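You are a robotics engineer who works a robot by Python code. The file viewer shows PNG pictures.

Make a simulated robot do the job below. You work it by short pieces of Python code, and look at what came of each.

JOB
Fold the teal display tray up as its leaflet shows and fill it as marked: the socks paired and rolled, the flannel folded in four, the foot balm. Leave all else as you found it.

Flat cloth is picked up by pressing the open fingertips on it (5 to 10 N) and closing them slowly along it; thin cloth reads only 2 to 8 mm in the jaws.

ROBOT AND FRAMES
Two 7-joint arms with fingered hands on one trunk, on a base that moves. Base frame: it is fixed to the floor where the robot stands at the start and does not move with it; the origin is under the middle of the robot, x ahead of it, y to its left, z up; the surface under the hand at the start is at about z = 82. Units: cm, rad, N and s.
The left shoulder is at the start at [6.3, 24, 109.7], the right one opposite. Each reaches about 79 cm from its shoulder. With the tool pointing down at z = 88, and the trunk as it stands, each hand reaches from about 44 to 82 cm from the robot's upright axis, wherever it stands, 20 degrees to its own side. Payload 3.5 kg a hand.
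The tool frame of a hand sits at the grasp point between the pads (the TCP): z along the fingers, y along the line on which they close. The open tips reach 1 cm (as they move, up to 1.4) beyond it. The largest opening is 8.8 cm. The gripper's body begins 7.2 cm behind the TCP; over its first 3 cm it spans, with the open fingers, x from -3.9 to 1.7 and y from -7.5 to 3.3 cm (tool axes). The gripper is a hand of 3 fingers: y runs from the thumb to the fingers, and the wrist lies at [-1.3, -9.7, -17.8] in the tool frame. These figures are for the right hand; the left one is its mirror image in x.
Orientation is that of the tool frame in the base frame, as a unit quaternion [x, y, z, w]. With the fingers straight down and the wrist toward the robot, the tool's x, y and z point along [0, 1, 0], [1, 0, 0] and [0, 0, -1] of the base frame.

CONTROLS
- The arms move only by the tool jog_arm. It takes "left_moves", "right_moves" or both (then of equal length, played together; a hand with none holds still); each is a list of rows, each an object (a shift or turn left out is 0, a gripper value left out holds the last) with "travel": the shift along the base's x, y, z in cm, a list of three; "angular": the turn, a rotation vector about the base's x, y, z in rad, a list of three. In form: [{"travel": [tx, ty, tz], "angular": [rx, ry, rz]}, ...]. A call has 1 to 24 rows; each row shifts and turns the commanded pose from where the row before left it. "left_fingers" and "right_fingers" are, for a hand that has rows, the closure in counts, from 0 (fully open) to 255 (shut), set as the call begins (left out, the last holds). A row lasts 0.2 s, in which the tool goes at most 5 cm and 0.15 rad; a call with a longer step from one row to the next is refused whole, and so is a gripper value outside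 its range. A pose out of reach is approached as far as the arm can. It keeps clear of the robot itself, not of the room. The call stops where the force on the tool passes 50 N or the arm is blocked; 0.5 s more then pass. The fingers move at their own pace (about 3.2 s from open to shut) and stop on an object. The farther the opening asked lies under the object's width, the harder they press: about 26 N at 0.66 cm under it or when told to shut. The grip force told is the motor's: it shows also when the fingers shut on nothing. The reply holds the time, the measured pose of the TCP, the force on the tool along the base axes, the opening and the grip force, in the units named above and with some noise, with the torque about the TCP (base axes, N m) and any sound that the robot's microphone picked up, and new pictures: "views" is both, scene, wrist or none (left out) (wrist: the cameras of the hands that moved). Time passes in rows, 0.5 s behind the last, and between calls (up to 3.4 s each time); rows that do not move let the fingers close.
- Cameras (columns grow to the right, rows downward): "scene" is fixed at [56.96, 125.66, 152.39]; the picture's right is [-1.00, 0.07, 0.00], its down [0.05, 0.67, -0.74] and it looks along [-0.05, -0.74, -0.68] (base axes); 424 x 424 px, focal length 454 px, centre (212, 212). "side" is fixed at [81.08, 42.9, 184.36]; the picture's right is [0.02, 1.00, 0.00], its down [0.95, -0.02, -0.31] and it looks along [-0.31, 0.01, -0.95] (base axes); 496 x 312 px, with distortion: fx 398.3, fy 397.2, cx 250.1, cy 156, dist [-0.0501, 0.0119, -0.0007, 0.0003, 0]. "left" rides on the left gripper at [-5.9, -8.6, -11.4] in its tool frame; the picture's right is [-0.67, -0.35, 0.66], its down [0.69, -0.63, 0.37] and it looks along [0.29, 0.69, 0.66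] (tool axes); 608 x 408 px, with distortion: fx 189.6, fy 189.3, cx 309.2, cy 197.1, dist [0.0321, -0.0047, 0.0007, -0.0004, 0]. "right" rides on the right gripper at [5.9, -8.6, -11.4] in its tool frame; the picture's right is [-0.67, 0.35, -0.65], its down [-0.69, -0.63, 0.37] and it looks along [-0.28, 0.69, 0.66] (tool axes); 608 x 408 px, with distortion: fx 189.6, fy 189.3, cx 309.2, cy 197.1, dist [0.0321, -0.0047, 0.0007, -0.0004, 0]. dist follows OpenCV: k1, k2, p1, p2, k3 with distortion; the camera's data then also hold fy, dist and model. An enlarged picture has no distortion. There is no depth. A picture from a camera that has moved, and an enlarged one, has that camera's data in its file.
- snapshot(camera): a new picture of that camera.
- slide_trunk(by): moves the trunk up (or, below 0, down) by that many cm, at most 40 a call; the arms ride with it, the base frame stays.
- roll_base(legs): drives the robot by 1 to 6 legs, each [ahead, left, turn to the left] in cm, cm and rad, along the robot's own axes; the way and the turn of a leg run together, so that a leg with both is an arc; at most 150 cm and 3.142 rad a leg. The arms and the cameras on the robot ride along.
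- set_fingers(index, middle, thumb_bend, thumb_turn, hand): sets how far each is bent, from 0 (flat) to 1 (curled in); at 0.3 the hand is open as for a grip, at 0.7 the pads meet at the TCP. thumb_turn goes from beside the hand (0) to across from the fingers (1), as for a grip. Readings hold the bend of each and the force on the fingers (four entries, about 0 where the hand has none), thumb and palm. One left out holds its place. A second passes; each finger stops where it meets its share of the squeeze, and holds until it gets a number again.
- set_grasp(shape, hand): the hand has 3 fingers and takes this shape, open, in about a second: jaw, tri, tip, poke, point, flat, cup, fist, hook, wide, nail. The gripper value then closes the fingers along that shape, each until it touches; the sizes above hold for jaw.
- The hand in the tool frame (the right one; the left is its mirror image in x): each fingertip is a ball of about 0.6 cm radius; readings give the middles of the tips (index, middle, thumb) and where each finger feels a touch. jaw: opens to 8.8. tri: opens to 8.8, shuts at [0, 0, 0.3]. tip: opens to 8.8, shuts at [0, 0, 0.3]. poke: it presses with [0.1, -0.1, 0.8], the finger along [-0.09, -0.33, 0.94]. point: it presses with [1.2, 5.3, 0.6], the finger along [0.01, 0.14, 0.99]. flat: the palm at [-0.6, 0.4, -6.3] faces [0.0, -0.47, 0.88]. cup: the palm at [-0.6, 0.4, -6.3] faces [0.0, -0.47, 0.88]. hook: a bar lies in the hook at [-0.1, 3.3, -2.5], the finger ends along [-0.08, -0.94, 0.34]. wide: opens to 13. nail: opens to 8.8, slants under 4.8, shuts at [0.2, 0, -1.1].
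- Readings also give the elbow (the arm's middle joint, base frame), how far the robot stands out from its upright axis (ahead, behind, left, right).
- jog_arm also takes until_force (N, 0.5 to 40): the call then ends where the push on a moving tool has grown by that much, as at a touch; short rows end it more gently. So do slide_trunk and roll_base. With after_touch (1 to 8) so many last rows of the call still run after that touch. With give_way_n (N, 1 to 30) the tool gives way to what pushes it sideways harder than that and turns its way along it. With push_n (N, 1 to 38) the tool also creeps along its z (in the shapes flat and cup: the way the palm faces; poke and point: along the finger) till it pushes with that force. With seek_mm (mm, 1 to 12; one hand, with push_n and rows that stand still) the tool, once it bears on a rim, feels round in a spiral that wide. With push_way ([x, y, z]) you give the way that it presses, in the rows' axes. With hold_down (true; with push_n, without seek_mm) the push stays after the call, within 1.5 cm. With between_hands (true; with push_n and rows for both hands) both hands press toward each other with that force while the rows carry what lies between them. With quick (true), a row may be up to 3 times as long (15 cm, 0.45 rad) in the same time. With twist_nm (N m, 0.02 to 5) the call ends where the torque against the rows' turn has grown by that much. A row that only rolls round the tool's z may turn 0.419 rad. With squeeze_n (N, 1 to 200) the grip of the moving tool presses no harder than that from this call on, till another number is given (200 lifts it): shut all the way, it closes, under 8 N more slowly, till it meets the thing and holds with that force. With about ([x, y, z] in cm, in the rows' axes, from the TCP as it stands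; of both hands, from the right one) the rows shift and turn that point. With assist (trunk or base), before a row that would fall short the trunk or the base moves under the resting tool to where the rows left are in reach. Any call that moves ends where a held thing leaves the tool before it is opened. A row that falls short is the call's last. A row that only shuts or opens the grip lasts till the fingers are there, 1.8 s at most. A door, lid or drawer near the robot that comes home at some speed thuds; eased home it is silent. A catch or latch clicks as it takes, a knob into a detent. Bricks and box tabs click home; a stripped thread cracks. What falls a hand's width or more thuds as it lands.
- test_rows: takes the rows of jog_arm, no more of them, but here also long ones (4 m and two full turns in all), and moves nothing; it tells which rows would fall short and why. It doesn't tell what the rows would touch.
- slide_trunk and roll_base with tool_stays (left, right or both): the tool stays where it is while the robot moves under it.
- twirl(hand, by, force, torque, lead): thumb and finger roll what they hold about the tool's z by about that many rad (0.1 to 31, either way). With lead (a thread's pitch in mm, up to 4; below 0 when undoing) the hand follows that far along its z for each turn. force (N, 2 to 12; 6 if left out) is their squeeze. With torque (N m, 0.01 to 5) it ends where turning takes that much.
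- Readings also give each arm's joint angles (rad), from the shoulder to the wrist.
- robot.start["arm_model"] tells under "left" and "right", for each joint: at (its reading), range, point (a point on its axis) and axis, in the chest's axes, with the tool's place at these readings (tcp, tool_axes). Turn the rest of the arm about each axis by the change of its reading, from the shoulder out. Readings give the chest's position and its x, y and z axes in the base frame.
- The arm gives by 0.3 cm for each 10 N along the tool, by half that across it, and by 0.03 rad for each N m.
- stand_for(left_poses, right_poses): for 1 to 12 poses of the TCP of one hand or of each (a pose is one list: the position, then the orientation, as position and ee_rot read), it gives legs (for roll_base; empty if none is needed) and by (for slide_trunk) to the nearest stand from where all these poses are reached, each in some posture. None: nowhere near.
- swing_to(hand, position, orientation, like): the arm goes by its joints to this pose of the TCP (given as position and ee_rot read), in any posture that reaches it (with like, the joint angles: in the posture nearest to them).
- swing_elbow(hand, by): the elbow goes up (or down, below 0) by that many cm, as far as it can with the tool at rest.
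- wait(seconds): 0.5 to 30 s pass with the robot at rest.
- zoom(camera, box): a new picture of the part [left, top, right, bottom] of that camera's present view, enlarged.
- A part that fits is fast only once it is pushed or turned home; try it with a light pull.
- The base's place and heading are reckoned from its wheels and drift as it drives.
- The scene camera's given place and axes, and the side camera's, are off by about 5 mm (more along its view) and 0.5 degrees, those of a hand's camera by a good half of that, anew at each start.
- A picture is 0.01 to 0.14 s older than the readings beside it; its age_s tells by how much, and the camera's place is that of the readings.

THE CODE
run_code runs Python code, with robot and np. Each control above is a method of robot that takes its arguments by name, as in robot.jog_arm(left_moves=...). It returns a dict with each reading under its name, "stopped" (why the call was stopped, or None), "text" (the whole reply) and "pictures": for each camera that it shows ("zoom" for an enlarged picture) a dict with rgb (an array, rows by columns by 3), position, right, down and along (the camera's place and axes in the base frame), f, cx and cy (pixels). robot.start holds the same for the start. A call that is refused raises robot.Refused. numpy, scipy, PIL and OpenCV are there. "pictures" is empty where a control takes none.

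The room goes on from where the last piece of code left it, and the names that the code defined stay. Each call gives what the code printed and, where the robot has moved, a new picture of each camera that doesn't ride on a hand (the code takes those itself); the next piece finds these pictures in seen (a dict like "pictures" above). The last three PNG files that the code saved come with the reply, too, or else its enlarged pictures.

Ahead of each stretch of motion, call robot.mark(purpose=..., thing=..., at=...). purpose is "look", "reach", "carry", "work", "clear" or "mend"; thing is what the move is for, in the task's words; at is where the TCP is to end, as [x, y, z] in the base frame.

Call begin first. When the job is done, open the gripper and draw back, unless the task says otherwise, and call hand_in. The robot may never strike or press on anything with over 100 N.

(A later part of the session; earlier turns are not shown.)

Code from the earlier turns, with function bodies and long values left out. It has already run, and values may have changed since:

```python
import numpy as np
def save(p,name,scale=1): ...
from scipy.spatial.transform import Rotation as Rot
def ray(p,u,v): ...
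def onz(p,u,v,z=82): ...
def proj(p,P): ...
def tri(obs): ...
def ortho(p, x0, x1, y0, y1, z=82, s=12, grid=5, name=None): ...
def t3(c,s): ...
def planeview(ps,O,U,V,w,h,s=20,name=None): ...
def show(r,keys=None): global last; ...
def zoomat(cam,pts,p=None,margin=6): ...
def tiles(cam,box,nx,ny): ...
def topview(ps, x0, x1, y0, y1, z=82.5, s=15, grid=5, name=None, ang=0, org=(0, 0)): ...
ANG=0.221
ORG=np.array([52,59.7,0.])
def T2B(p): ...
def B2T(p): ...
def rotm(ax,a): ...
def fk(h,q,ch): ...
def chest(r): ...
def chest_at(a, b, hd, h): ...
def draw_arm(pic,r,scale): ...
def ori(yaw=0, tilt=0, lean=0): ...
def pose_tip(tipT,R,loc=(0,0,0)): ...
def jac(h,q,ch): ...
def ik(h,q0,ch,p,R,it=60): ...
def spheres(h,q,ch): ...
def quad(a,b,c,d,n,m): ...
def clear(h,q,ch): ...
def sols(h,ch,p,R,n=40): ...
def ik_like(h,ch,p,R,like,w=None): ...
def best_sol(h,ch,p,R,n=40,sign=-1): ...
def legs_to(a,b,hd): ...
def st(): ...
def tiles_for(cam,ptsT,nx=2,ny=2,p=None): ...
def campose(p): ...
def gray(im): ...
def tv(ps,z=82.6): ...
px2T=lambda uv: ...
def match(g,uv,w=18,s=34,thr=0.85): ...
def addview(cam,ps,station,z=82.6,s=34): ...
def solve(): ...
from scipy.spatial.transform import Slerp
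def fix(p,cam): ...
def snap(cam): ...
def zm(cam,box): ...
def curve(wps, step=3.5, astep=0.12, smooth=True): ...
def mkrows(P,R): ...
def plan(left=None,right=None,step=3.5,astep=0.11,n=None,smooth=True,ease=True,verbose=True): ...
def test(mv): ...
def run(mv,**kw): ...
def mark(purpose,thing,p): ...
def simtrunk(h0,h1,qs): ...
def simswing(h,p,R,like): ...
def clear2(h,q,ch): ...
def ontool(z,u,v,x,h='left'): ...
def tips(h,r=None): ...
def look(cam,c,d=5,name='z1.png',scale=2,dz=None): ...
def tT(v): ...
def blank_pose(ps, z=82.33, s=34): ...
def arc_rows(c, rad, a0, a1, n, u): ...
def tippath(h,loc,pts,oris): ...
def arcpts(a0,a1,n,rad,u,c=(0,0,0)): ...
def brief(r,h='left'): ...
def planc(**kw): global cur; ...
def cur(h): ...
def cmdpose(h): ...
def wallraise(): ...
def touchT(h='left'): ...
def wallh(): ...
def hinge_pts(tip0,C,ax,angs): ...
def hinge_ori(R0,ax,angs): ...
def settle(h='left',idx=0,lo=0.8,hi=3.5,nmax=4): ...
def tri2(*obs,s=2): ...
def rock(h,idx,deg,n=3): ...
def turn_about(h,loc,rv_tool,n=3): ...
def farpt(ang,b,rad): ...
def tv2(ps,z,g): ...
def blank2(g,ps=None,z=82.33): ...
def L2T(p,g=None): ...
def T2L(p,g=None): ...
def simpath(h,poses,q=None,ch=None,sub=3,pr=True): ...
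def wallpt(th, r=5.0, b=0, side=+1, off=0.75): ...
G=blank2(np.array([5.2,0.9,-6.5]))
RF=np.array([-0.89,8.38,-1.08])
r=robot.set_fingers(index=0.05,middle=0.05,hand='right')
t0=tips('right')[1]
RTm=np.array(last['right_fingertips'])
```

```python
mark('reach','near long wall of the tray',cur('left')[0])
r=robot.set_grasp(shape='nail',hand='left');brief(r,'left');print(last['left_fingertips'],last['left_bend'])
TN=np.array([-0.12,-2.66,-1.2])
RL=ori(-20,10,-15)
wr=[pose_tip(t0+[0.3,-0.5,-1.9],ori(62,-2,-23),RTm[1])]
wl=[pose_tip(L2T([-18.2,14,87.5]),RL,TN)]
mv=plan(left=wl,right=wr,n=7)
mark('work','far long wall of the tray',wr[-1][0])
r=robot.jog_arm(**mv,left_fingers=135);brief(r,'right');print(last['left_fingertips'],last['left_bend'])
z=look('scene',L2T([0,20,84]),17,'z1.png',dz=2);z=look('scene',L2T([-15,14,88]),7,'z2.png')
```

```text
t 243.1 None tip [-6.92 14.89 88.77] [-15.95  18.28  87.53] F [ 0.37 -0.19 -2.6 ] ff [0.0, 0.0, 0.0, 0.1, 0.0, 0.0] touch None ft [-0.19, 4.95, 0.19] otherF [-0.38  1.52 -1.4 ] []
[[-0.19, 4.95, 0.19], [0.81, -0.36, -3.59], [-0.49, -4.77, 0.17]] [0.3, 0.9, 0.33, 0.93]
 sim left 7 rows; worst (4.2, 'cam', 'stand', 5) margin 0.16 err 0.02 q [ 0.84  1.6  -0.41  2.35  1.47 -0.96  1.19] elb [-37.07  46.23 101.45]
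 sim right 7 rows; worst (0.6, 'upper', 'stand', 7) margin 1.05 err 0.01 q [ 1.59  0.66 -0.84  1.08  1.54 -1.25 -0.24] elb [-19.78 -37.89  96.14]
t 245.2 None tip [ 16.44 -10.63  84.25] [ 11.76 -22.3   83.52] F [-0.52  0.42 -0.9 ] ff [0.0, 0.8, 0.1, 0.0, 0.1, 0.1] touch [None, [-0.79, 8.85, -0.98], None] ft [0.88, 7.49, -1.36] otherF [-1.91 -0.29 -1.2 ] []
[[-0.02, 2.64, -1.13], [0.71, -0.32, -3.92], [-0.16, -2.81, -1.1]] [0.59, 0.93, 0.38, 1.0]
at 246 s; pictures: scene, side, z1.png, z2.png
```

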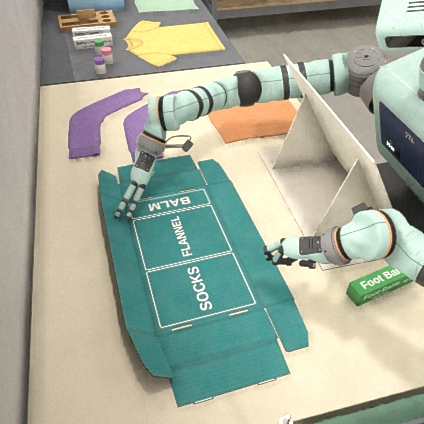

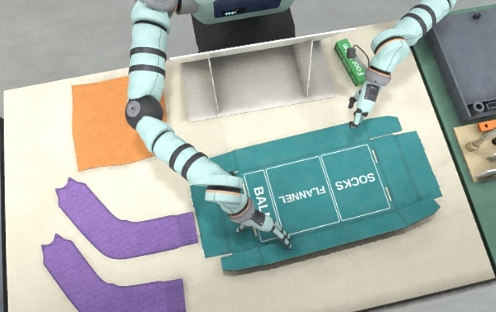

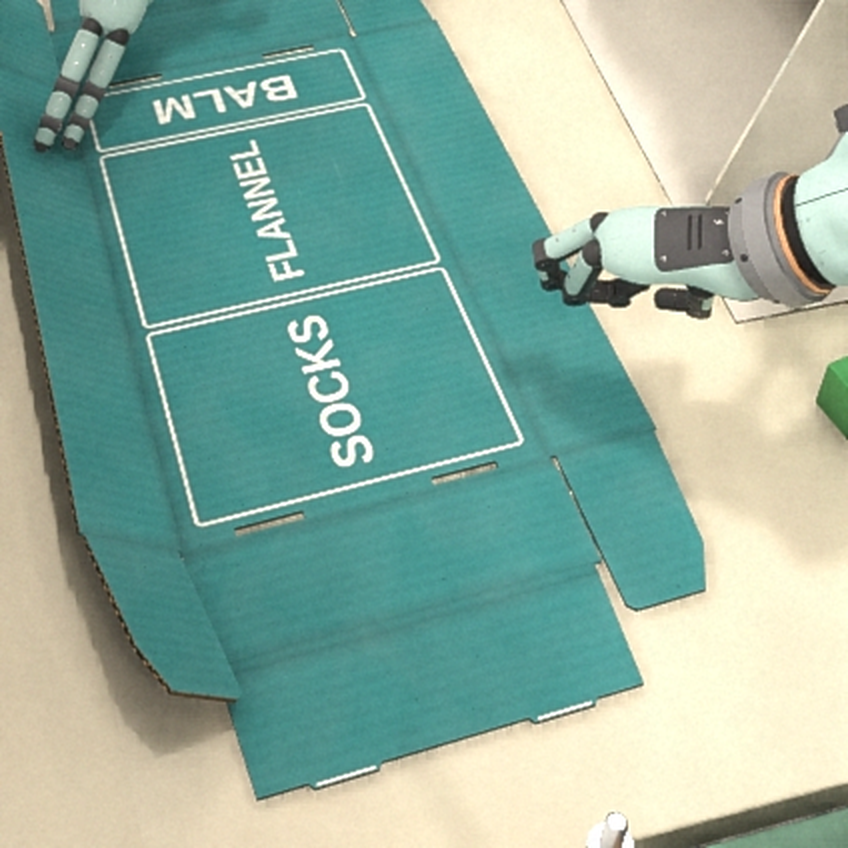

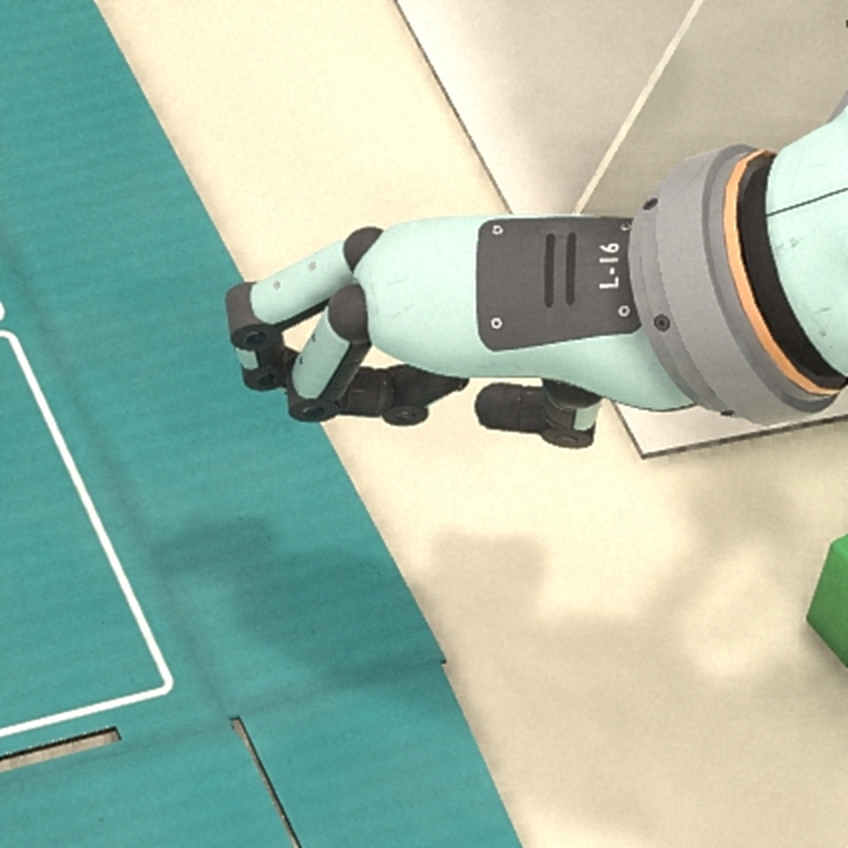

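```python
G1=G.copy();G=blank2(np.array([6.8,0.5,0.5]))
ps=tiles('scene',[100,150,320,410],2,2)
a=topview(ps,-20,28,-34,36,z=82.33,s=12,grid=2,ang=ANG,org=ORG,name='t1.png')
ps2=tiles('side',[190,100,450,280],3,2)
a=topview(ps2,-20,28,-34,36,z=82.33,s=12,grid=2,ang=ANG,org=ORG,name='t2.png')
print(T2L(tips('right')),[T2L(p) for i,p in touchT('right')])
```

```text
blank [ 6.24 -0.31  0.46] 41 0.03
[[ 10.11 -10.4   84.25]
 [ 11.92  -9.97  84.91]
 [  5.34 -22.03  83.52]] [array([ 12.25, -10.01,  84.52])]
at 246 s; pictures: t1.png, t2.png
```

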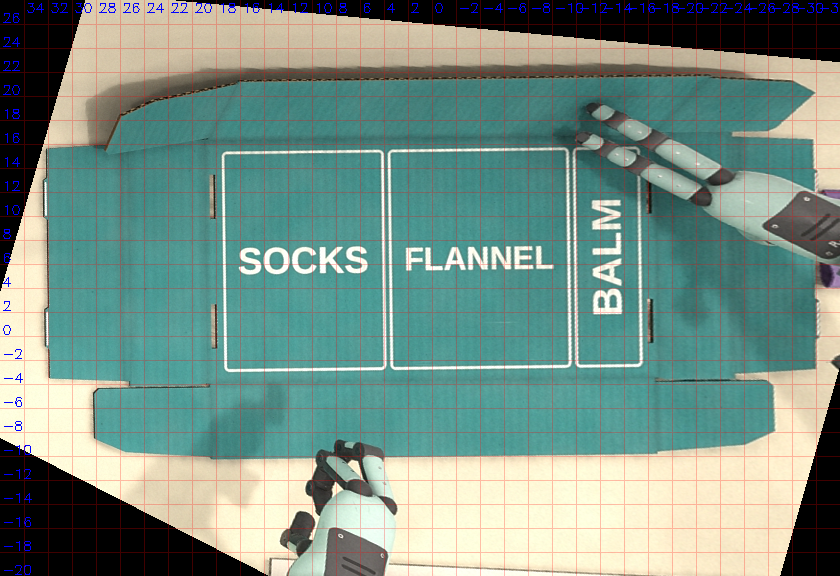

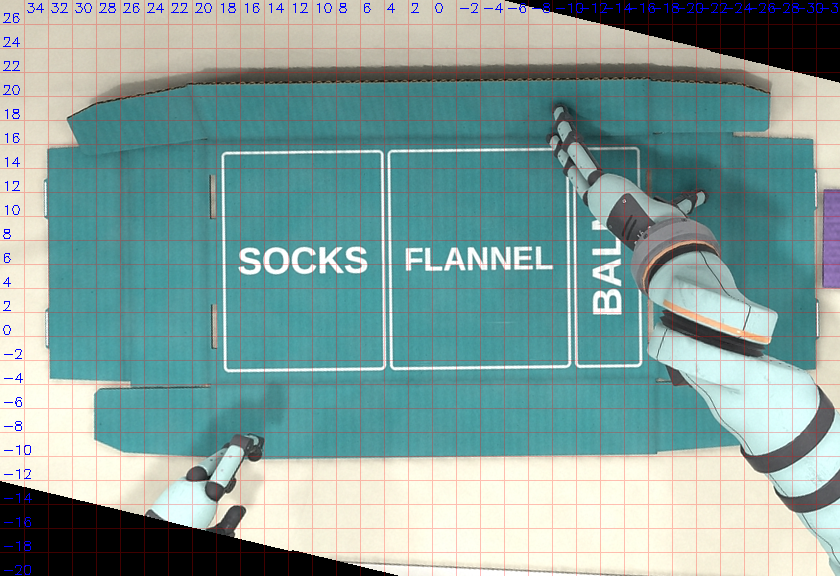

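```python
def armgap(ql,qr,ch=None):
    ch=chest(last) if ch is None else ch
    A,NA=spheres('left',ql,ch);B,NB=spheres('right',qr,ch)
    d=np.linalg.norm(A[:,None,:3]-B[None,:,:3],axis=2)-A[:,None,3]-B[None,:,3];i,j=np.unravel_index(d.argmin(),d.shape)
    return round(float(d[i,j]),1),NA[i],NB[j]
JI_R=np.array([0.5,4.9,0.2]);JF=np.array([0.2,4.95,0.25])   # right index; mean of the left fingers
RH=ori(86,1.5,-13)
qr=simpath('right',[pose_tip(L2T([0,-8,88]),ori(75,0,-15),JI_R),pose_tip(L2T([-12.2,-1,83]),RH,JI_R)])
for o,b in [((0,0,0),5),((0,5,-8),5),((0,10,-10),5),((0,5,-8),8)]:
    R=ori(*o);print(o,b)
    P=[pose_tip(L2T([15.6,b,90]),R,JF),pose_tip(L2T([15.4,b,86.4]),R,JF)]+[pose_tip(L2T(wallpt(th,5.2,b,off=-0.75)),R,JF) for th in (90,120,158)]
    q=simpath('left',P);print(armgap(q,qr))
    P=[]
    for ph,tl in ((0,0),(25,15),(50,32)):
        f=np.radians(ph);t=np.radians(tl)
        P.append(pose_tip(L2T([-10+20.3*np.cos(f)-4.7*np.sin(t),b,82.2+20.3*np.sin(f)+4.7*np.cos(t)]),ori(0,tl,o[2])))
    q=simpath('left',P,q);print(armgap(q,qr))
```

```text
[((2.0, 'upper', 'stand'), 1.02, 0.0), ((2.2, 'upper', 'stand'), 0.73, 0.0)] [ 1.45  0.74 -0.85  1.78  1.74 -1.37  0.02]
(0, 0, 0) 5
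[((0.5, 'upper', 'stand'), 0.87, 0.0), ((0.9, 'upper', 'stand'), 0.92, 0.02), ((3.0, 'upper', 'stand'), 1.14, 0.0), ((4.0, 'upper', 'stand'), 1.08, 0.02), ((4.7, 'upper', 'stand'), 0.93, 0.02)] [ 1.57  0.84 -0.93  1.58  1.42 -1.76  1.58]
(5.3, 'cam', 'palm')
[((1.0, 'upper', 'stand'), 0.94, 0.01), ((4.2, 'upper', 'stand'), 1.08, 0.0), ((5.3, 'fore', 'stand'), 0.61, 0.0)] [ 1.69  0.98 -0.86  1.9   1.11 -1.8   1.75]
(9.6, 'cam', 'fore')
(0, 5, -8) 5
[((2.5, 'upper', 'stand'), 1.06, 0.01), ((2.6, 'upper', 'stand'), 1.09, 0.02), ((4.3, 'upper', 'stand'), 1.11, 0.0), ((5.2, 'upper', 'stand'), 0.96, 0.01), ((5.7, 'palm', 'table'), 0.83, 0.02)] [ 1.46  0.89 -0.85  1.68  1.28 -1.59  1.58]
(5.6, 'cam', 'palm')
[((2.0, 'upper', 'stand'), 0.98, 0.01), ((4.9, 'upper', 'stand'), 1.05, 0.0), ((5.7, 'fore', 'stand'), 0.59, 0.0)] [ 1.61  1.02 -0.77  1.93  1.07 -1.64  1.7 ]
(11.4, 'cam', 'fore')
(0, 10, -10) 5
[((3.2, 'upper', 'stand'), 1.13, 0.0), ((3.3, 'upper', 'stand'), 1.13, 0.02), ((4.8, 'upper', 'stand'), 1.03, 0.0), ((5.6, 'upper', 'stand'), 0.88, 0.01), ((4.6, 'fore', 'balm'), 0.76, 0.02)] [ 1.38  0.9  -0.81  1.75  1.15 -1.52  1.59]
(4.6, 'cam', 'palm')
[((2.2, 'upper', 'stand'), 0.99, 0.02), ((5.0, 'upper', 'stand'), 1.05, 0.0), ((5.8, 'fore', 'stand'), 0.58, 0.0)] [ 1.58  1.02 -0.74  1.93  1.07 -1.6   1.68]
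(11.9, 'cam', 'fore')
(0, 5, -8) 8
[((3.5, 'upper', 'stand'), 1.09, 0.01), ((3.6, 'upper', 'stand'), 1.12, 0.02), ((5.4, 'upper', 'stand'), 1.08, 0.0), ((6.3, 'upper', 'stand'), 0.94, 0.01), ((5.7, 'palm', 'table'), 0.8, 0.0)] [ 1.42  0.97 -0.82  1.71  1.3  -1.55  1.52]
(7.3, 'cam', 'palm')
[((3.1, 'upper', 'stand'), 1.01, 0.01), ((6.0, 'upper', 'stand'), 1.03, 0.0), ((6.0, 'fore', 'stand'), 0.56, 0.0)] [ 1.55  1.1  -0.73  1.95  1.09 -1.57  1.64]
(14.1, 'cam', 'flange')
at 246 s; pictures: none, as the robot has not moved
```

```python
mark('reach','far long wall of the tray',pose_tip(L2T([16.3,7,88.5]),ori(0,4,-7),JF)[0])
r=robot.set_grasp(shape='jaw',hand='left');brief(r,'left')
RLf=ori(0,4,-7)
p,R,_=cur('right')
wr=[(p+tT([-3,0,3.0]),R),pose_tip(L2T([-9,-3,86]),ori(80,0,-14),JI_R),pose_tip(L2T([-12.2,-1,83.5]),RH,JI_R)]
wl=[pose_tip(L2T([4,10,91]),ori(-8,6,-10),JF),pose_tip(L2T([16.3,7,88.8]),RLf,JF)]
mv=plan(left=wl,right=wr,n=12)
r=robot.jog_arm(**mv,right_fingers=0,left_fingers=0);brief(r,'right');st()
print(T2L(tips('left')),T2L(tips('right')))
G=blank2(G)
ps2=tiles('side',[190,100,450,280],3,2)
a=topview(ps2,-20,28,-34,36,z=82.33,s=12,grid=2,ang=ANG,org=ORG,name='t2.png')
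z=look('scene',L2T([13,8,86]),7,'z1.png')
```

```text
t 246.8 None tip [-6.   11.09 87.43] [-14.88  14.73  85.85] F [-1.81 -0.31 -1.6 ] ff [0.0, 0.0, 0.0, 0.1, 0.1, 0.1] touch None ft [-0.5, 4.81, 0.31] otherF [-1.45  0.84 -2.2 ] []
 sim left 12 rows; worst (2.7, 'upper', 'stand', 12) margin 0.21 err 0.00 q [ 1.67  0.71 -0.83  1.04  1.34 -1.42  1.12] elb [-17.38  24.61  99.02]
 sim right 12 rows; worst (1.1, 'upper', 'stand', 1) margin 0.73 err 0.00 q [ 1.46  0.75 -0.86  1.78  1.75 -1.37  0.02] elb [-21.59 -41.32  93.62]
t 249.8 None tip [-6.   -1.57 83.38] [ -6.2  -11.29  83.46] F [ 0.59 -0.13 -1.7 ] ff [0.0, 0.1, 0.1, 0.0, 0.0, 0.1] touch None ft [0.53, 4.76, 0.29] otherF [-1.48  1.15 -1.  ] []
 robot T [-60.92  -5.28] -0.036 trunk [-10.0, 35.5]
  left T [17.53  6.56 88.68] q [ 1.67  0.71 -0.83  1.05  1.33 -1.43  1.13] elbT [-17.6   24.76  99.  ] (2.6, 'upper', 'stand')
  right T [-5.87 -6.36 83.66] q [ 1.47  0.75 -0.86  1.8   1.75 -1.37  0.04] elbT [-21.77 -41.23  93.8 ] (2.3, 'upper', 'stand')
[[16.17  6.23 88.83]
 [16.36  7.57 88.68]
 [ 6.33  6.86 88.23]] [[-12.25  -1.16  83.38]
 [-10.81  -1.1   83.67]
 [-12.53 -10.88  83.46]]
blank [ 6.79 -0.65  0.83] 40 0.02
at 253 s; pictures: scene, side, t2.png, z1.png
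```

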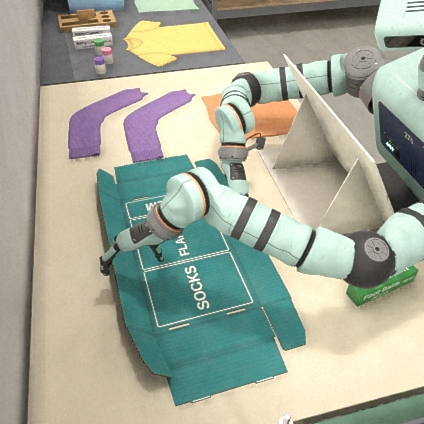

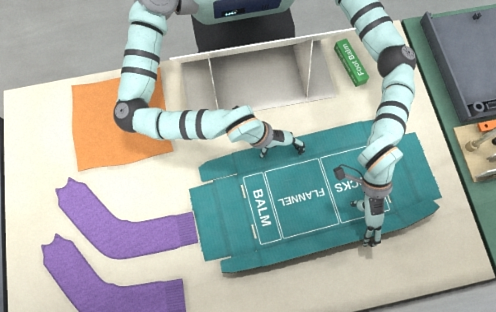

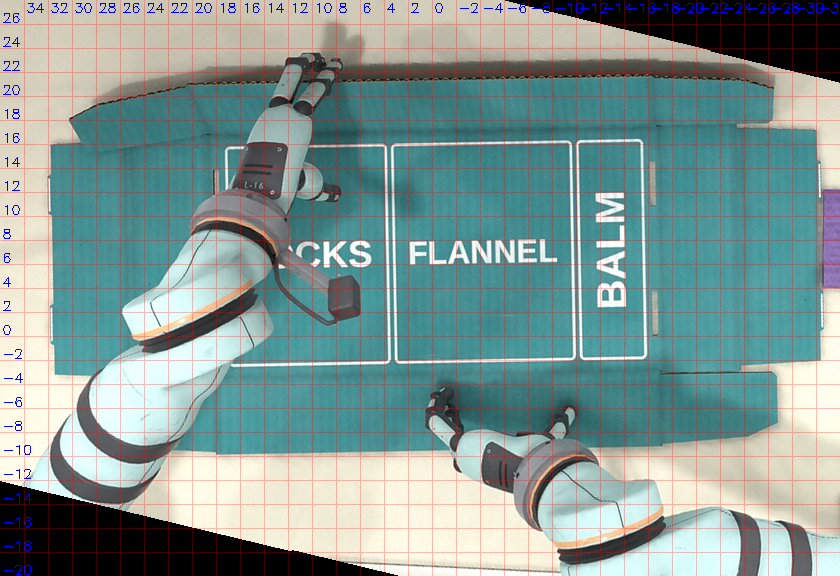

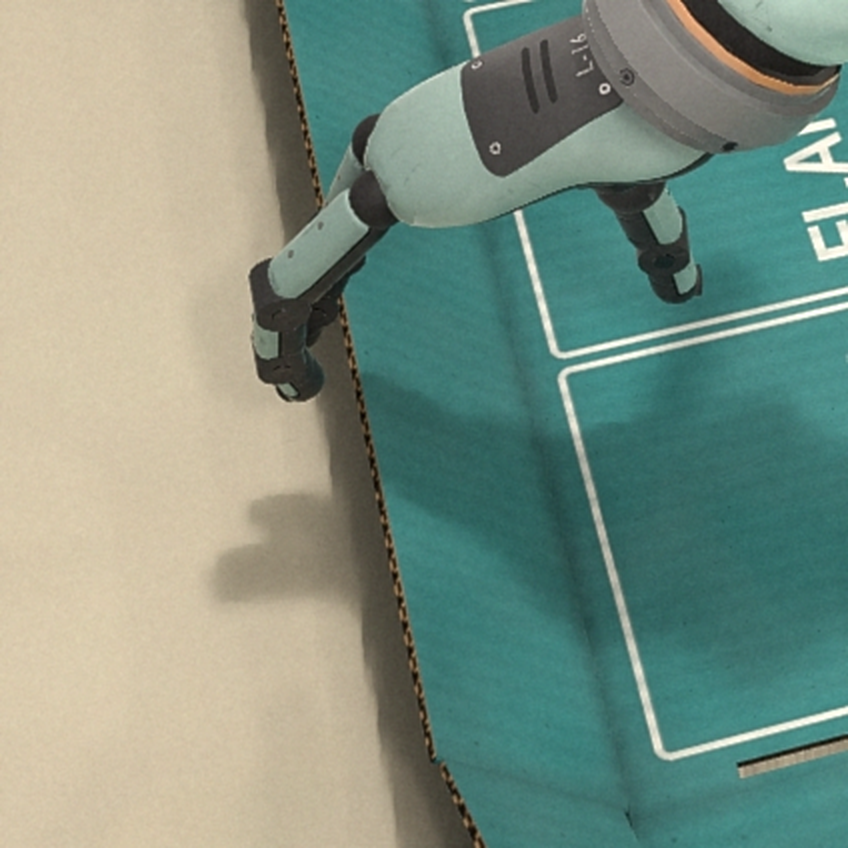

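```python
wr=[(cur('right')[0]+np.array([0,0,-1.35]),cur('right')[1])]
RLf=ori(1,2,-5)
wl=[pose_tip(L2T([15.9,7,87.2]),RLf,JF),pose_tip(L2T([15.7,7,85.6]),RLf,JF)]
mv=plan(left=wl,right=wr,n=6)
mark('reach','far long wall of the tray',wl[-1][0])
r=robot.jog_arm(**mv);brief(r,'right');brief(r,'left')
print(T2L(tips('left')),T2L(tips('right')))
z=look('scene',L2T([13,8,86]),7,'z1.png')
```

```text
sim left 6 rows; worst (2.0, 'upper', 'stand', 3) margin 0.96 err 0.01 q [ 1.65  0.68 -0.86  1.01  1.31 -1.42  1.14] elb [-17.17  23.67  98.03]
 sim right 6 rows; worst (2.3, 'upper', 'stand', 1) margin 0.73 err 0.00 q [ 1.44  0.74 -0.87  1.79  1.73 -1.35  0.01] elb [-21.71 -41.41  92.77]
t 255.4 None tip [-6.18 -1.37 82.77] [ -6.2  -11.59  82.88] F [-0.01 -0.51 13.8 ] ff [1.6, 4.8, 0.1, 0.1, 9.7, 0.0] touch [[0.72, 5.01, 0.67], [-0.63, 5.34, 0.95], [0.16, -5.5, 0.47]] ft [0.65, 5.0, 0.16] otherF [-0.93 -0.51  0.2 ] []
t 255.4 None tip [22.34  5.95 85.73] [12.47  6.35 85.47] F [-0.93 -0.51  0.2 ] ff [0.1, 0.1, 0.1, 0.0, 0.1, 0.0] touch None ft [-0.49, 4.82, 0.26] otherF [-0.01 -0.51 13.8 ] []
[[15.64  6.38 85.73]
 [15.82  7.73 85.63]
 [ 5.78  6.92 85.47]] [[-12.98  -0.53  82.77]
 [-11.41  -0.72  82.97]
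 [-13.15 -10.74  82.88]]
at 255 s; pictures: scene, side, z1.png
```

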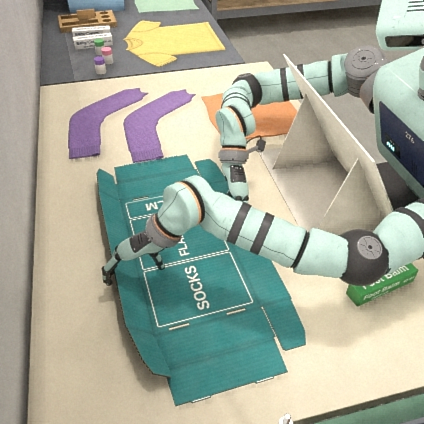

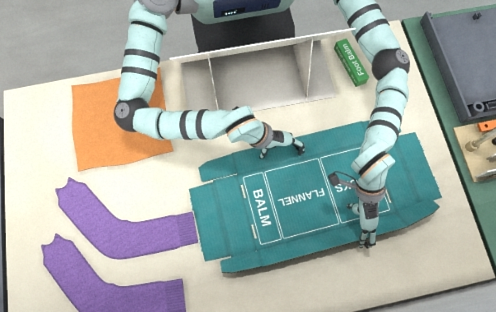

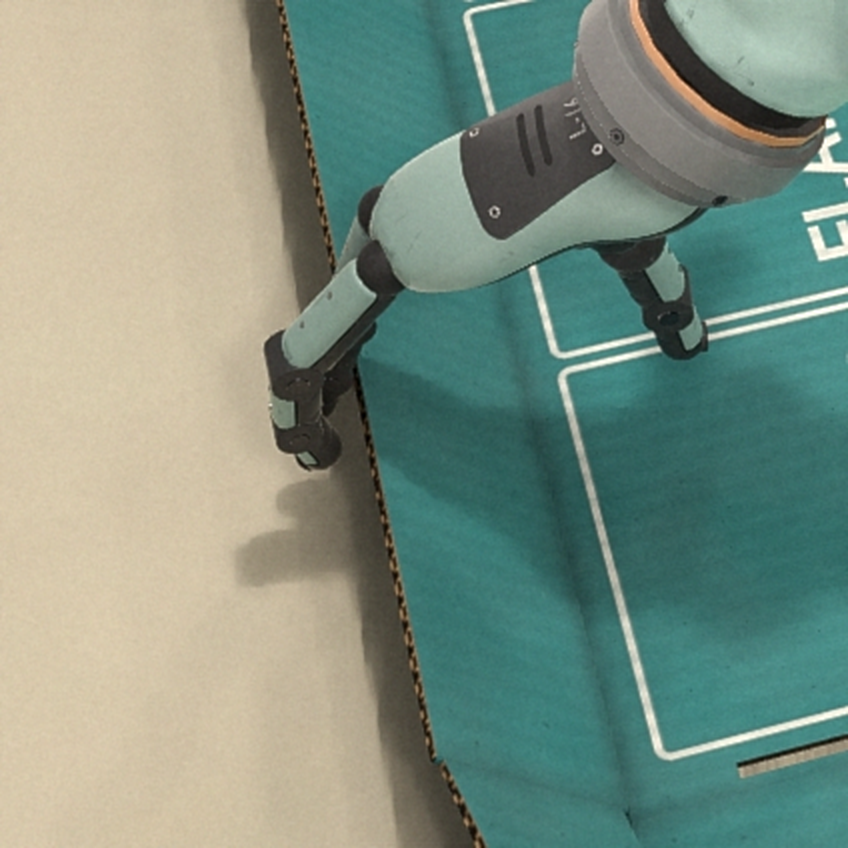

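```python
def still(n): return [{'travel':[0,0,0]} for _ in range(n)]
pts=[T2L(tips('left'))[:2].mean(0)]
pts[0]=T2L(B2T(cur('left')[0]+cur('left')[1]@JF))
pts+= [pts[0]+[-0.5,0,0]]+[wallpt(th,r_,7-1.5*(th-50)/72,off=-0.75) for th,r_ in zip(np.linspace(50,122,9),np.linspace(5.3,5.1,9))]
rows=tippath('left',JF,[L2T(p) for p in pts],[cur('left')[1]]*len(pts))
rr=[{'travel':[0,0,-0.3]},{'travel':[0,0,-0.3]}]+still(len(rows)-2)
mark('work','far long wall of the tray',pose_tip(L2T(pts[-1]),cur('left')[1],JF)[0])
r=robot.jog_arm(left_moves=rows,right_moves=rr);brief(r,'right');brief(r,'left')
print(T2L(tips('left')),T2L(tips('right')))
z=look('scene',L2T([5,18,86]),13,'z1.png',dz=4)
```

```text
t 257.9 None tip [-5.99 -1.33 82.91] [ -6.21 -11.55  82.92] F [ 0.68 -7.02 30.8 ] ff [1.9, 15.1, 0.1, 0.0, 16.2, 0.0] touch [[0.74, 5.06, 0.61], [-0.64, 5.36, 0.93], [0.34, -5.56, 0.59]] ft [0.48, 5.12, 0.23] otherF [10.39  6.99  5.3 ] []
t 257.9 None tip [15.19  4.63 87.54] [ 5.13  4.81 86.94] F [10.39  6.99  5.3 ] ff [7.2, 3.3, 0.0, 0.0, 0.0, 0.1] touch [[-0.49, 4.69, -0.07], [0.99, 5.01, 0.46], None] ft [-0.44, 5.03, 0.06] otherF [ 0.68 -7.02 30.8 ] []
[[ 8.48  5.17 87.54]
 [ 8.79  6.59 87.22]
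 [-1.58  5.49 86.94]] [[-12.79  -0.49  82.91]
 [-11.46  -0.6   83.2 ]
 [-13.16 -10.7   82.92]]
at 258 s; pictures: scene, side, z1.png
```

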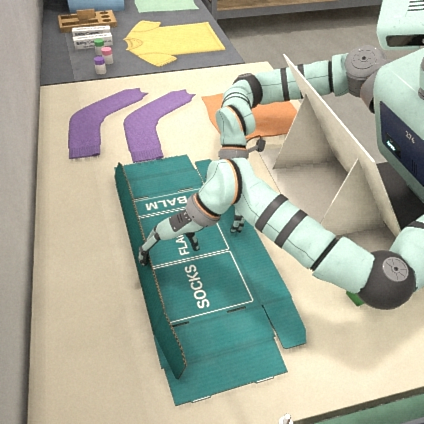

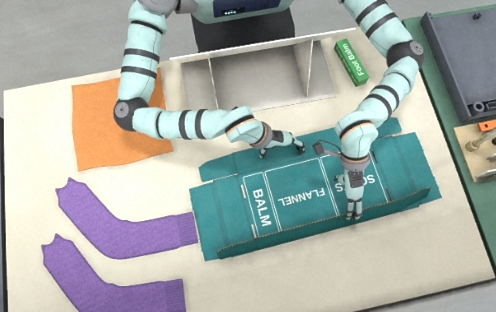

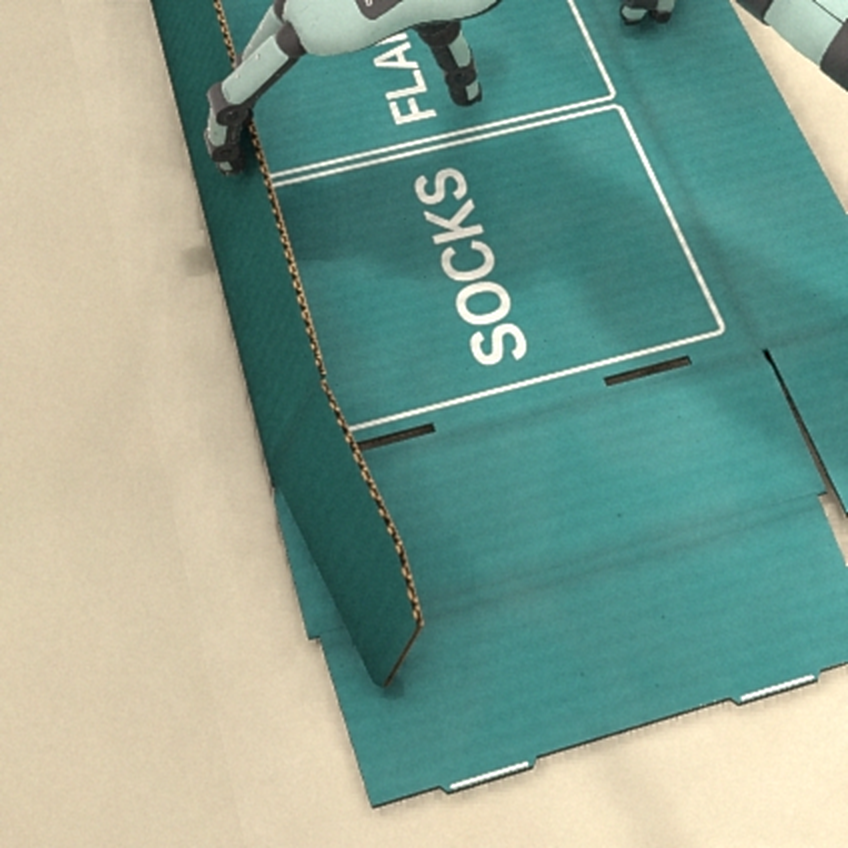

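```python
Rc=ori(1,2,-5)
p0=pts[-1]
pts=[p0]+[wallpt(th,5.15,5.5+0.9*min(1,(th-122)/12),off=-0.75) for th in np.linspace(128,163,7)]
rows=tippath('left',JF,[L2T(p) for p in pts],[Rc]*len(pts))
mark('work','far long wall of the tray',pose_tip(L2T(pts[-1]),Rc,JF)[0])
r=robot.jog_arm(left_moves=rows);brief(r,'right');brief(r,'left')
print(T2L(tips('left')),T2L(tips('right')),pts[-1],[T2L(p) for i,p in touchT('left')])
z=look('scene',L2T([5,18,86]),13,'z1.png',dz=4)
```

```text
t 260.1 None tip [-6.21 -1.73 82.85] [ -6.41 -11.57  82.83] F [-1.7   0.18 27.8 ] ff [16.3, 0.0, 0.1, 0.1, 13.3, 0.0] touch [[0.68, 5.1, 0.72], None, [0.37, -5.79, 0.49]] ft [0.44, 4.61, 0.21] otherF [15.86 -2.85 17.  ] []
t 260.1 None tip [12.7   4.9  85.83] [ 2.51  5.39 85.03] F [15.86 -2.85 17.  ] ff [11.9, 9.5, 0.1, 0.1, 0.0, 0.0] touch [[-0.45, 4.98, 0.34], [0.85, 5.12, 0.49], None] ft [-0.59, 5.17, 0.09] otherF [-1.7   0.18 27.8 ] []
[[ 5.99  5.47 85.83]
 [ 6.21  6.95 85.57]
 [-4.19  6.11 85.03]] [[-13.01  -0.89  82.85]
 [-11.52  -0.57  82.99]
 [-13.36 -10.73  82.83]] [ 5.59  6.4  84.42] [array([ 5.82,  5.59, 85.56]), array([ 5.97,  6.87, 85.31])]
at 260 s; pictures: scene, side, z1.png
```

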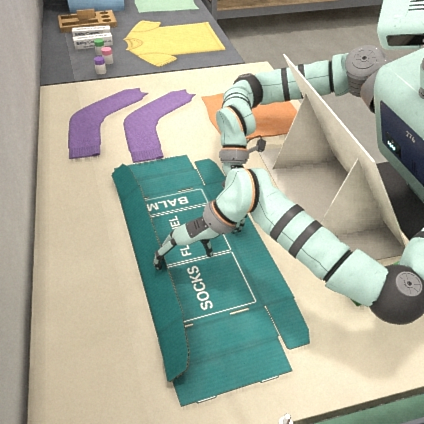

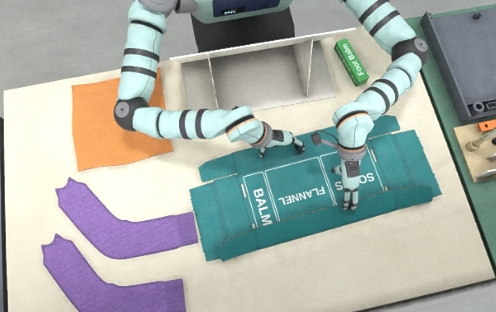

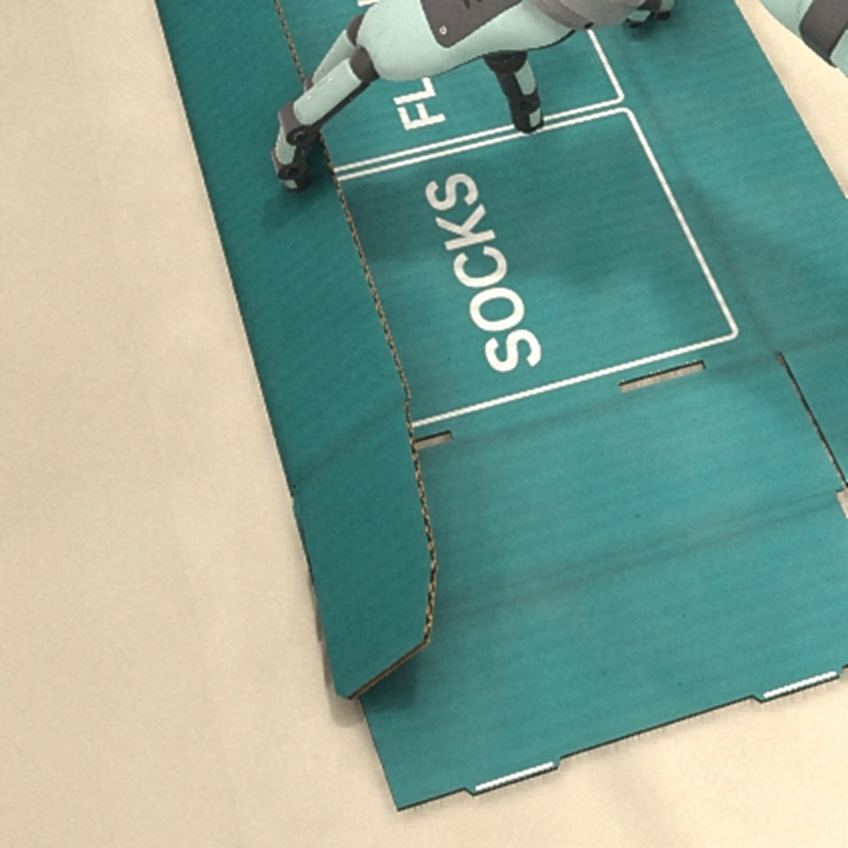

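```python
G=blank2(G)
z1=look('scene',L2T([5,19,85]),3,'z1.png');z2=look('side',L2T([5,19,85]),4,'z2.png')
for th in (130,140,150,160):
    P=T2B(L2T(wallpt(th,6.25,19.0,off=0)));print(th,np.round(np.array(proj(z1,P))*2),np.round(np.array(proj(z2,P))*2))
```

```text
blank [ 6.16 -0.3   2.42] 32 0.03
130 [[312. 351.]] [[545. 359.]]
140 [[380. 371.]] [[513. 328.]]
150 [[435. 401.]] [[483. 307.]]
160 [[475. 439.]] [[455. 296.]]
at 265 s; pictures: z1.png, z2.png
```

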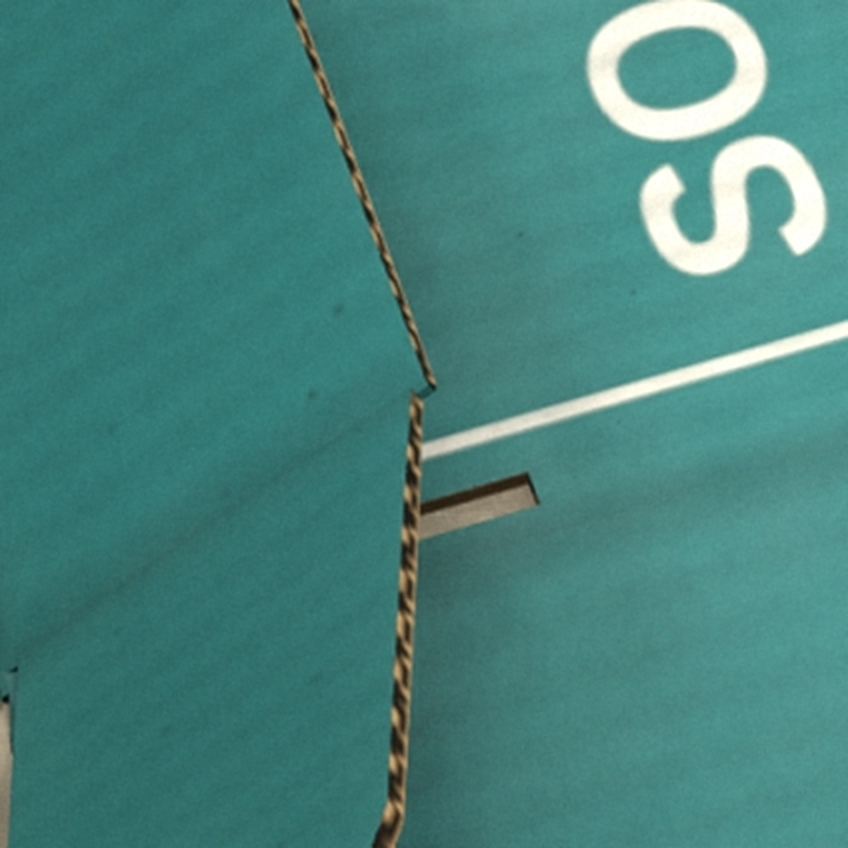

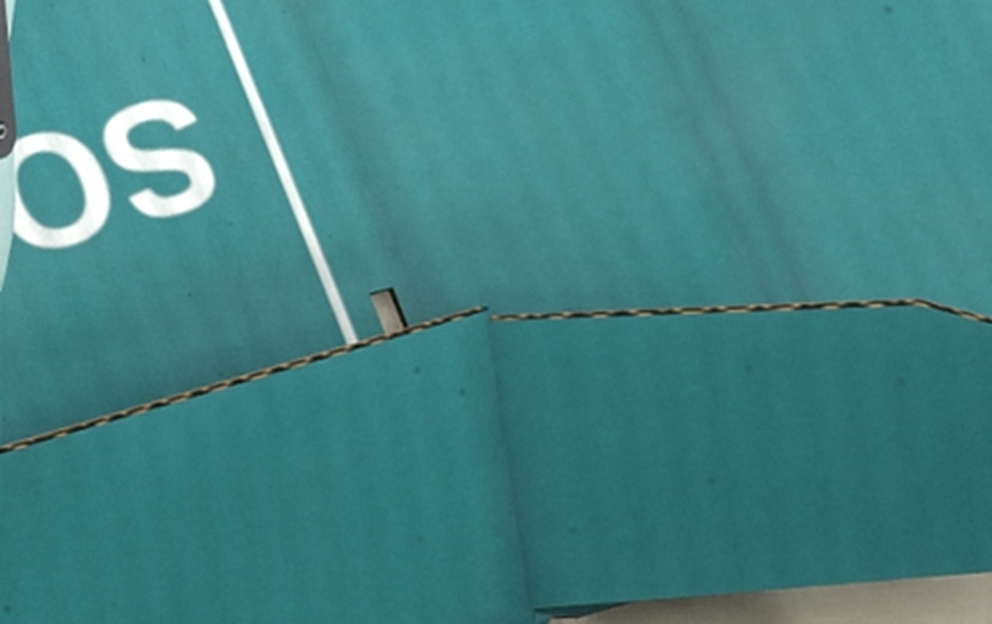

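```python
Rp=ori(G[2],-2,-5)
c0,_=cmdpose('left');print(T2L(B2T(c0)),T2L(B2T(cur('left')[0])))
cT=pose_tip(L2T(pts[-1],G1*0+np.array([6.79,-0.65,0.83])),Rc,JF)[0]   # commanded TCP
print(T2L(B2T(cT)))
P=[cT]+[T2B(L2T(p)) for p in [[1.6,6,85.6],[2.3,6,86.3],[3.2,6,86.9],[4.4,6,87.3],[5.8,6,87.5],[7.3,5.8,87.5],[8.7,5.6,87.3],[9.8,5.4,87.0],[10.5,5.2,86.8],[10.7,5,86.7]]]
Rs=Slerp([0,1],Rot.from_matrix([Rc,Rp]))(np.linspace(0,1,len(P))).as_matrix()
rows=mkrows(np.array(P),Rs)
mark('reach','far long wall of the tray',P[-1])
r=robot.jog_arm(left_moves=rows,left_fingers=140);brief(r,'right');brief(r,'left')
G=blank2(G)
z1=look('scene',L2T([10,16,86]),9,'z1.png',dz=3)
for th in (70,80,90):
    P_=T2B(L2T(wallpt(th,6.25,19.0,off=0)));print(th,np.round(np.array(proj(z1,P_))*2))
print(T2L(tips('left')),T2L(tips('right')))
```

```text
[ 1.39  5.68 85.  ] [ 1.61  5.65 85.49]
[ 1.43  5.81 84.52]
t 268.1 None tip [-6.38 -1.64 82.8 ] [ -6.51 -11.54  82.83] F [-6.41 -2.97 26.9 ] ff [15.4, 0.0, 0.1, 0.0, 13.3, 0.1] touch [[0.78, 4.97, 0.7], None, [0.34, -5.76, 0.47]] ft [0.49, 4.67, 0.29] otherF [-0.87 -1.14  0.  ] []
t 268.1 None tip [19.27  4.79 86.12] [13.9   4.89 86.42] F [-0.87 -1.14  0.  ] ff [0.0, 0.0, 0.1, 0.0, 0.0, 0.1] touch None ft [-0.45, 2.67, 0.42] otherF [-6.41 -2.97 26.9 ] []
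blank [ 6.18 -0.29  2.4 ] 33 0.02
70 [[336. 464.]]
80 [[377. 446.]]
90 [[419. 433.]]
[[13.29  4.53 86.12]
 [13.24  5.87 86.16]
 [ 7.93  4.85 86.42]] [[-12.6   -0.82  82.8 ]
 [-11.08  -0.6   83.03]
 [-13.15 -10.71  82.83]]
at 270 s; pictures: scene, side, z1.png
```

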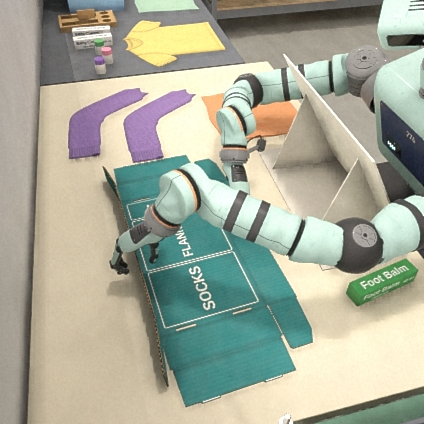

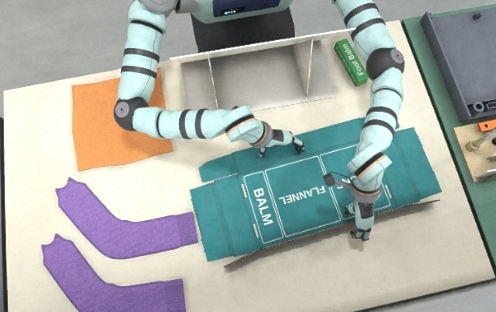

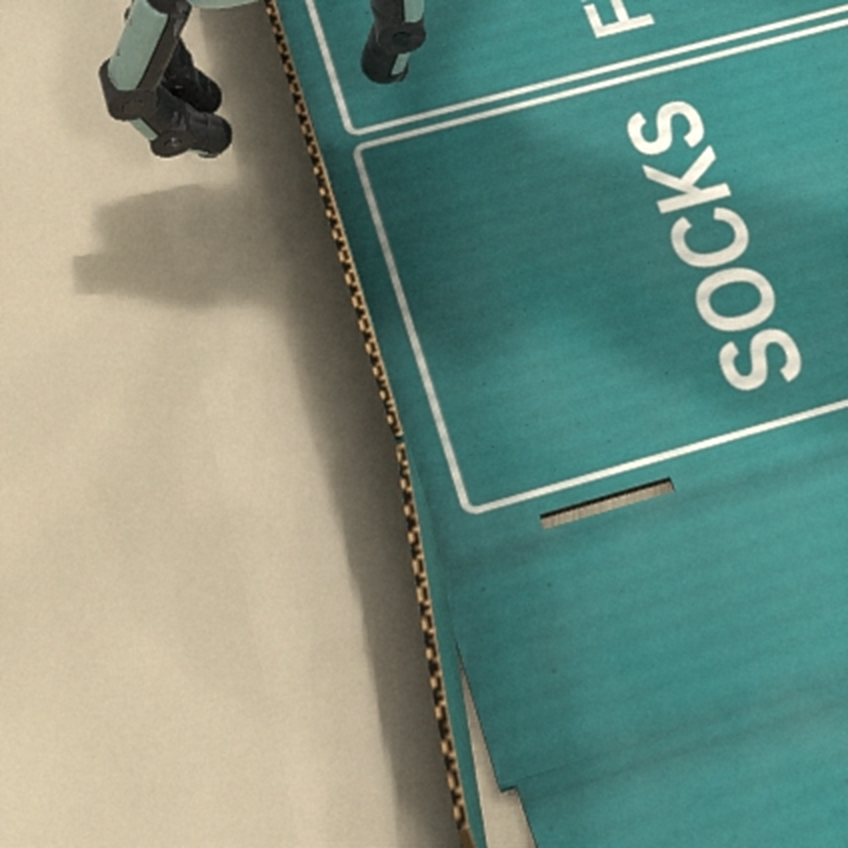

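```python
def liftpose(ph,tl,lean=-5,b=5,r=4.5):
    f=np.radians(ph);t=np.radians(tl-2)
    return pose_tip(L2T([-10+20.3*np.cos(f)-r*np.sin(t),b,82.2+20.3*np.sin(f)+r*np.cos(t)]),ori(G[2],tl,lean))
qr=cur('right')[2]
for ph,tl,ln in [(50,38,-5),(55,42,-5),(60,46,-5),(60,46,-12)]:
    q=simpath('left',[liftpose(ph*s,-2+(tl+2)*s,-5+(ln+5)*s) for s in (0.33,0.66,1)]);print(ph,armgap(q,qr),B2T(fk('left',q,chest(last))[2][5]))
```

```text
[((3.7, 'upper', 'stand'), 1.18, 0.0), ((5.6, 'upper', 'stand'), 0.86, 0.0), ((4.6, 'fore', 'stand'), 0.54, 0.0)] [ 1.58  0.98 -0.81  1.98  0.93 -1.73  1.79]
50 (9.5, 'cam', 'flange') [-12.59   6.56 109.39]
[((3.9, 'upper', 'stand'), 1.16, 0.0), ((5.9, 'upper', 'stand'), 0.79, 0.0), ((3.1, 'fore', 'stand'), 0.45, 0.0)] [ 1.56  1.   -0.8   2.07  0.88 -1.78  1.85]
55 (9.4, 'cam', 'fore') [-14.75   6.47 108.94]
[((4.1, 'upper', 'stand'), 1.13, 0.0), ((6.2, 'upper', 'stand'), 0.73, 0.0), ((1.6, 'fore', 'stand'), 0.36, 0.0)] [ 1.54  1.01 -0.8   2.15  0.83 -1.84  1.9 ]
60 (9.4, 'cam', 'fore') [-16.89   6.38 108.32]
[((4.4, 'upper', 'stand'), 1.12, 0.0), ((6.7, 'upper', 'stand'), 0.71, 0.0), ((1.7, 'fore', 'stand'), 0.34, 0.0)] [ 1.47  1.06 -0.73  2.17  0.78 -1.65  1.85]
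60 (11.1, 'cam', 'fore') [-16.66   8.56 108.  ]
at 270 s; pictures: none, as the robot has not moved
```

```python
mark('work','near long wall crease of the tray',liftpose(55,42)[0])
r=robot.jog_arm(left_moves=still(1),left_fingers=255,squeeze_n=15);brief(r,'left');print(r['left_gripper_width'] if 'left_gripper_width' in r else [ (k,r[k]) for k in r if 'open' in k or 'grip' in k])
wl=[liftpose(55*s,-2+44*s) for s in np.linspace(0.125,1,8)]
mv=plan(left=wl,n=14)
r=robot.jog_arm(**mv);brief(r,'left');brief(r,'right')
z1=look('scene',L2T([-5,12,90]),16,'z1.png',dz=8)
```

```text
t 272.4 None tip [17.03  4.62 86.22] [15.96  5.06 86.27] F [ 0.4  -1.42  0.1 ] ff [4.9, 2.0, 0.0, 0.0, 5.8, 0.1] touch [[-0.48, 0.01, 0.24], [0.91, -0.02, 0.29], [-0.01, -0.37, 0.29]] ft [-0.5, 0.4, 0.38] otherF [-5.66 -2.83 27.8 ] []
[('left_grip_width', 0.0), ('right_grip_width', 7.75)]
 sim left 14 rows; worst (1.5, 'upper', 'stand', 1) margin 0.45 err 0.00 q [ 1.56  1.   -0.8   2.07  0.88 -1.79  1.84] elb [-21.19  32.88  99.64]
t 275.7 None tip [  5.11   4.24 102.13] [  4.26   4.63 101.68] F [ 1.94 -0.95 -3.5 ] ff [9.5, 3.7, 0.1, 0.1, 13.3, 0.0] touch [[-0.4, -0.06, 0.41], [1.0, -0.01, 0.3], [-0.03, -0.28, 0.16]] ft [-0.39, 0.23, 0.41] otherF [-5.83 -1.77 27.5 ] []
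t 275.7 None tip [-6.35 -1.6  82.81] [ -6.49 -11.51  82.84] F [-5.83 -1.77 27.5 ] ff [16.4, 0.0, 0.0, 0.1, 13.1, 0.0] touch [[0.78, 4.95, 0.75], None, [0.35, -5.77, 0.52]] ft [0.49, 4.67, 0.29] otherF [ 1.94 -0.95 -3.5 ] []
at 276 s; pictures: scene, side, z1.png
```

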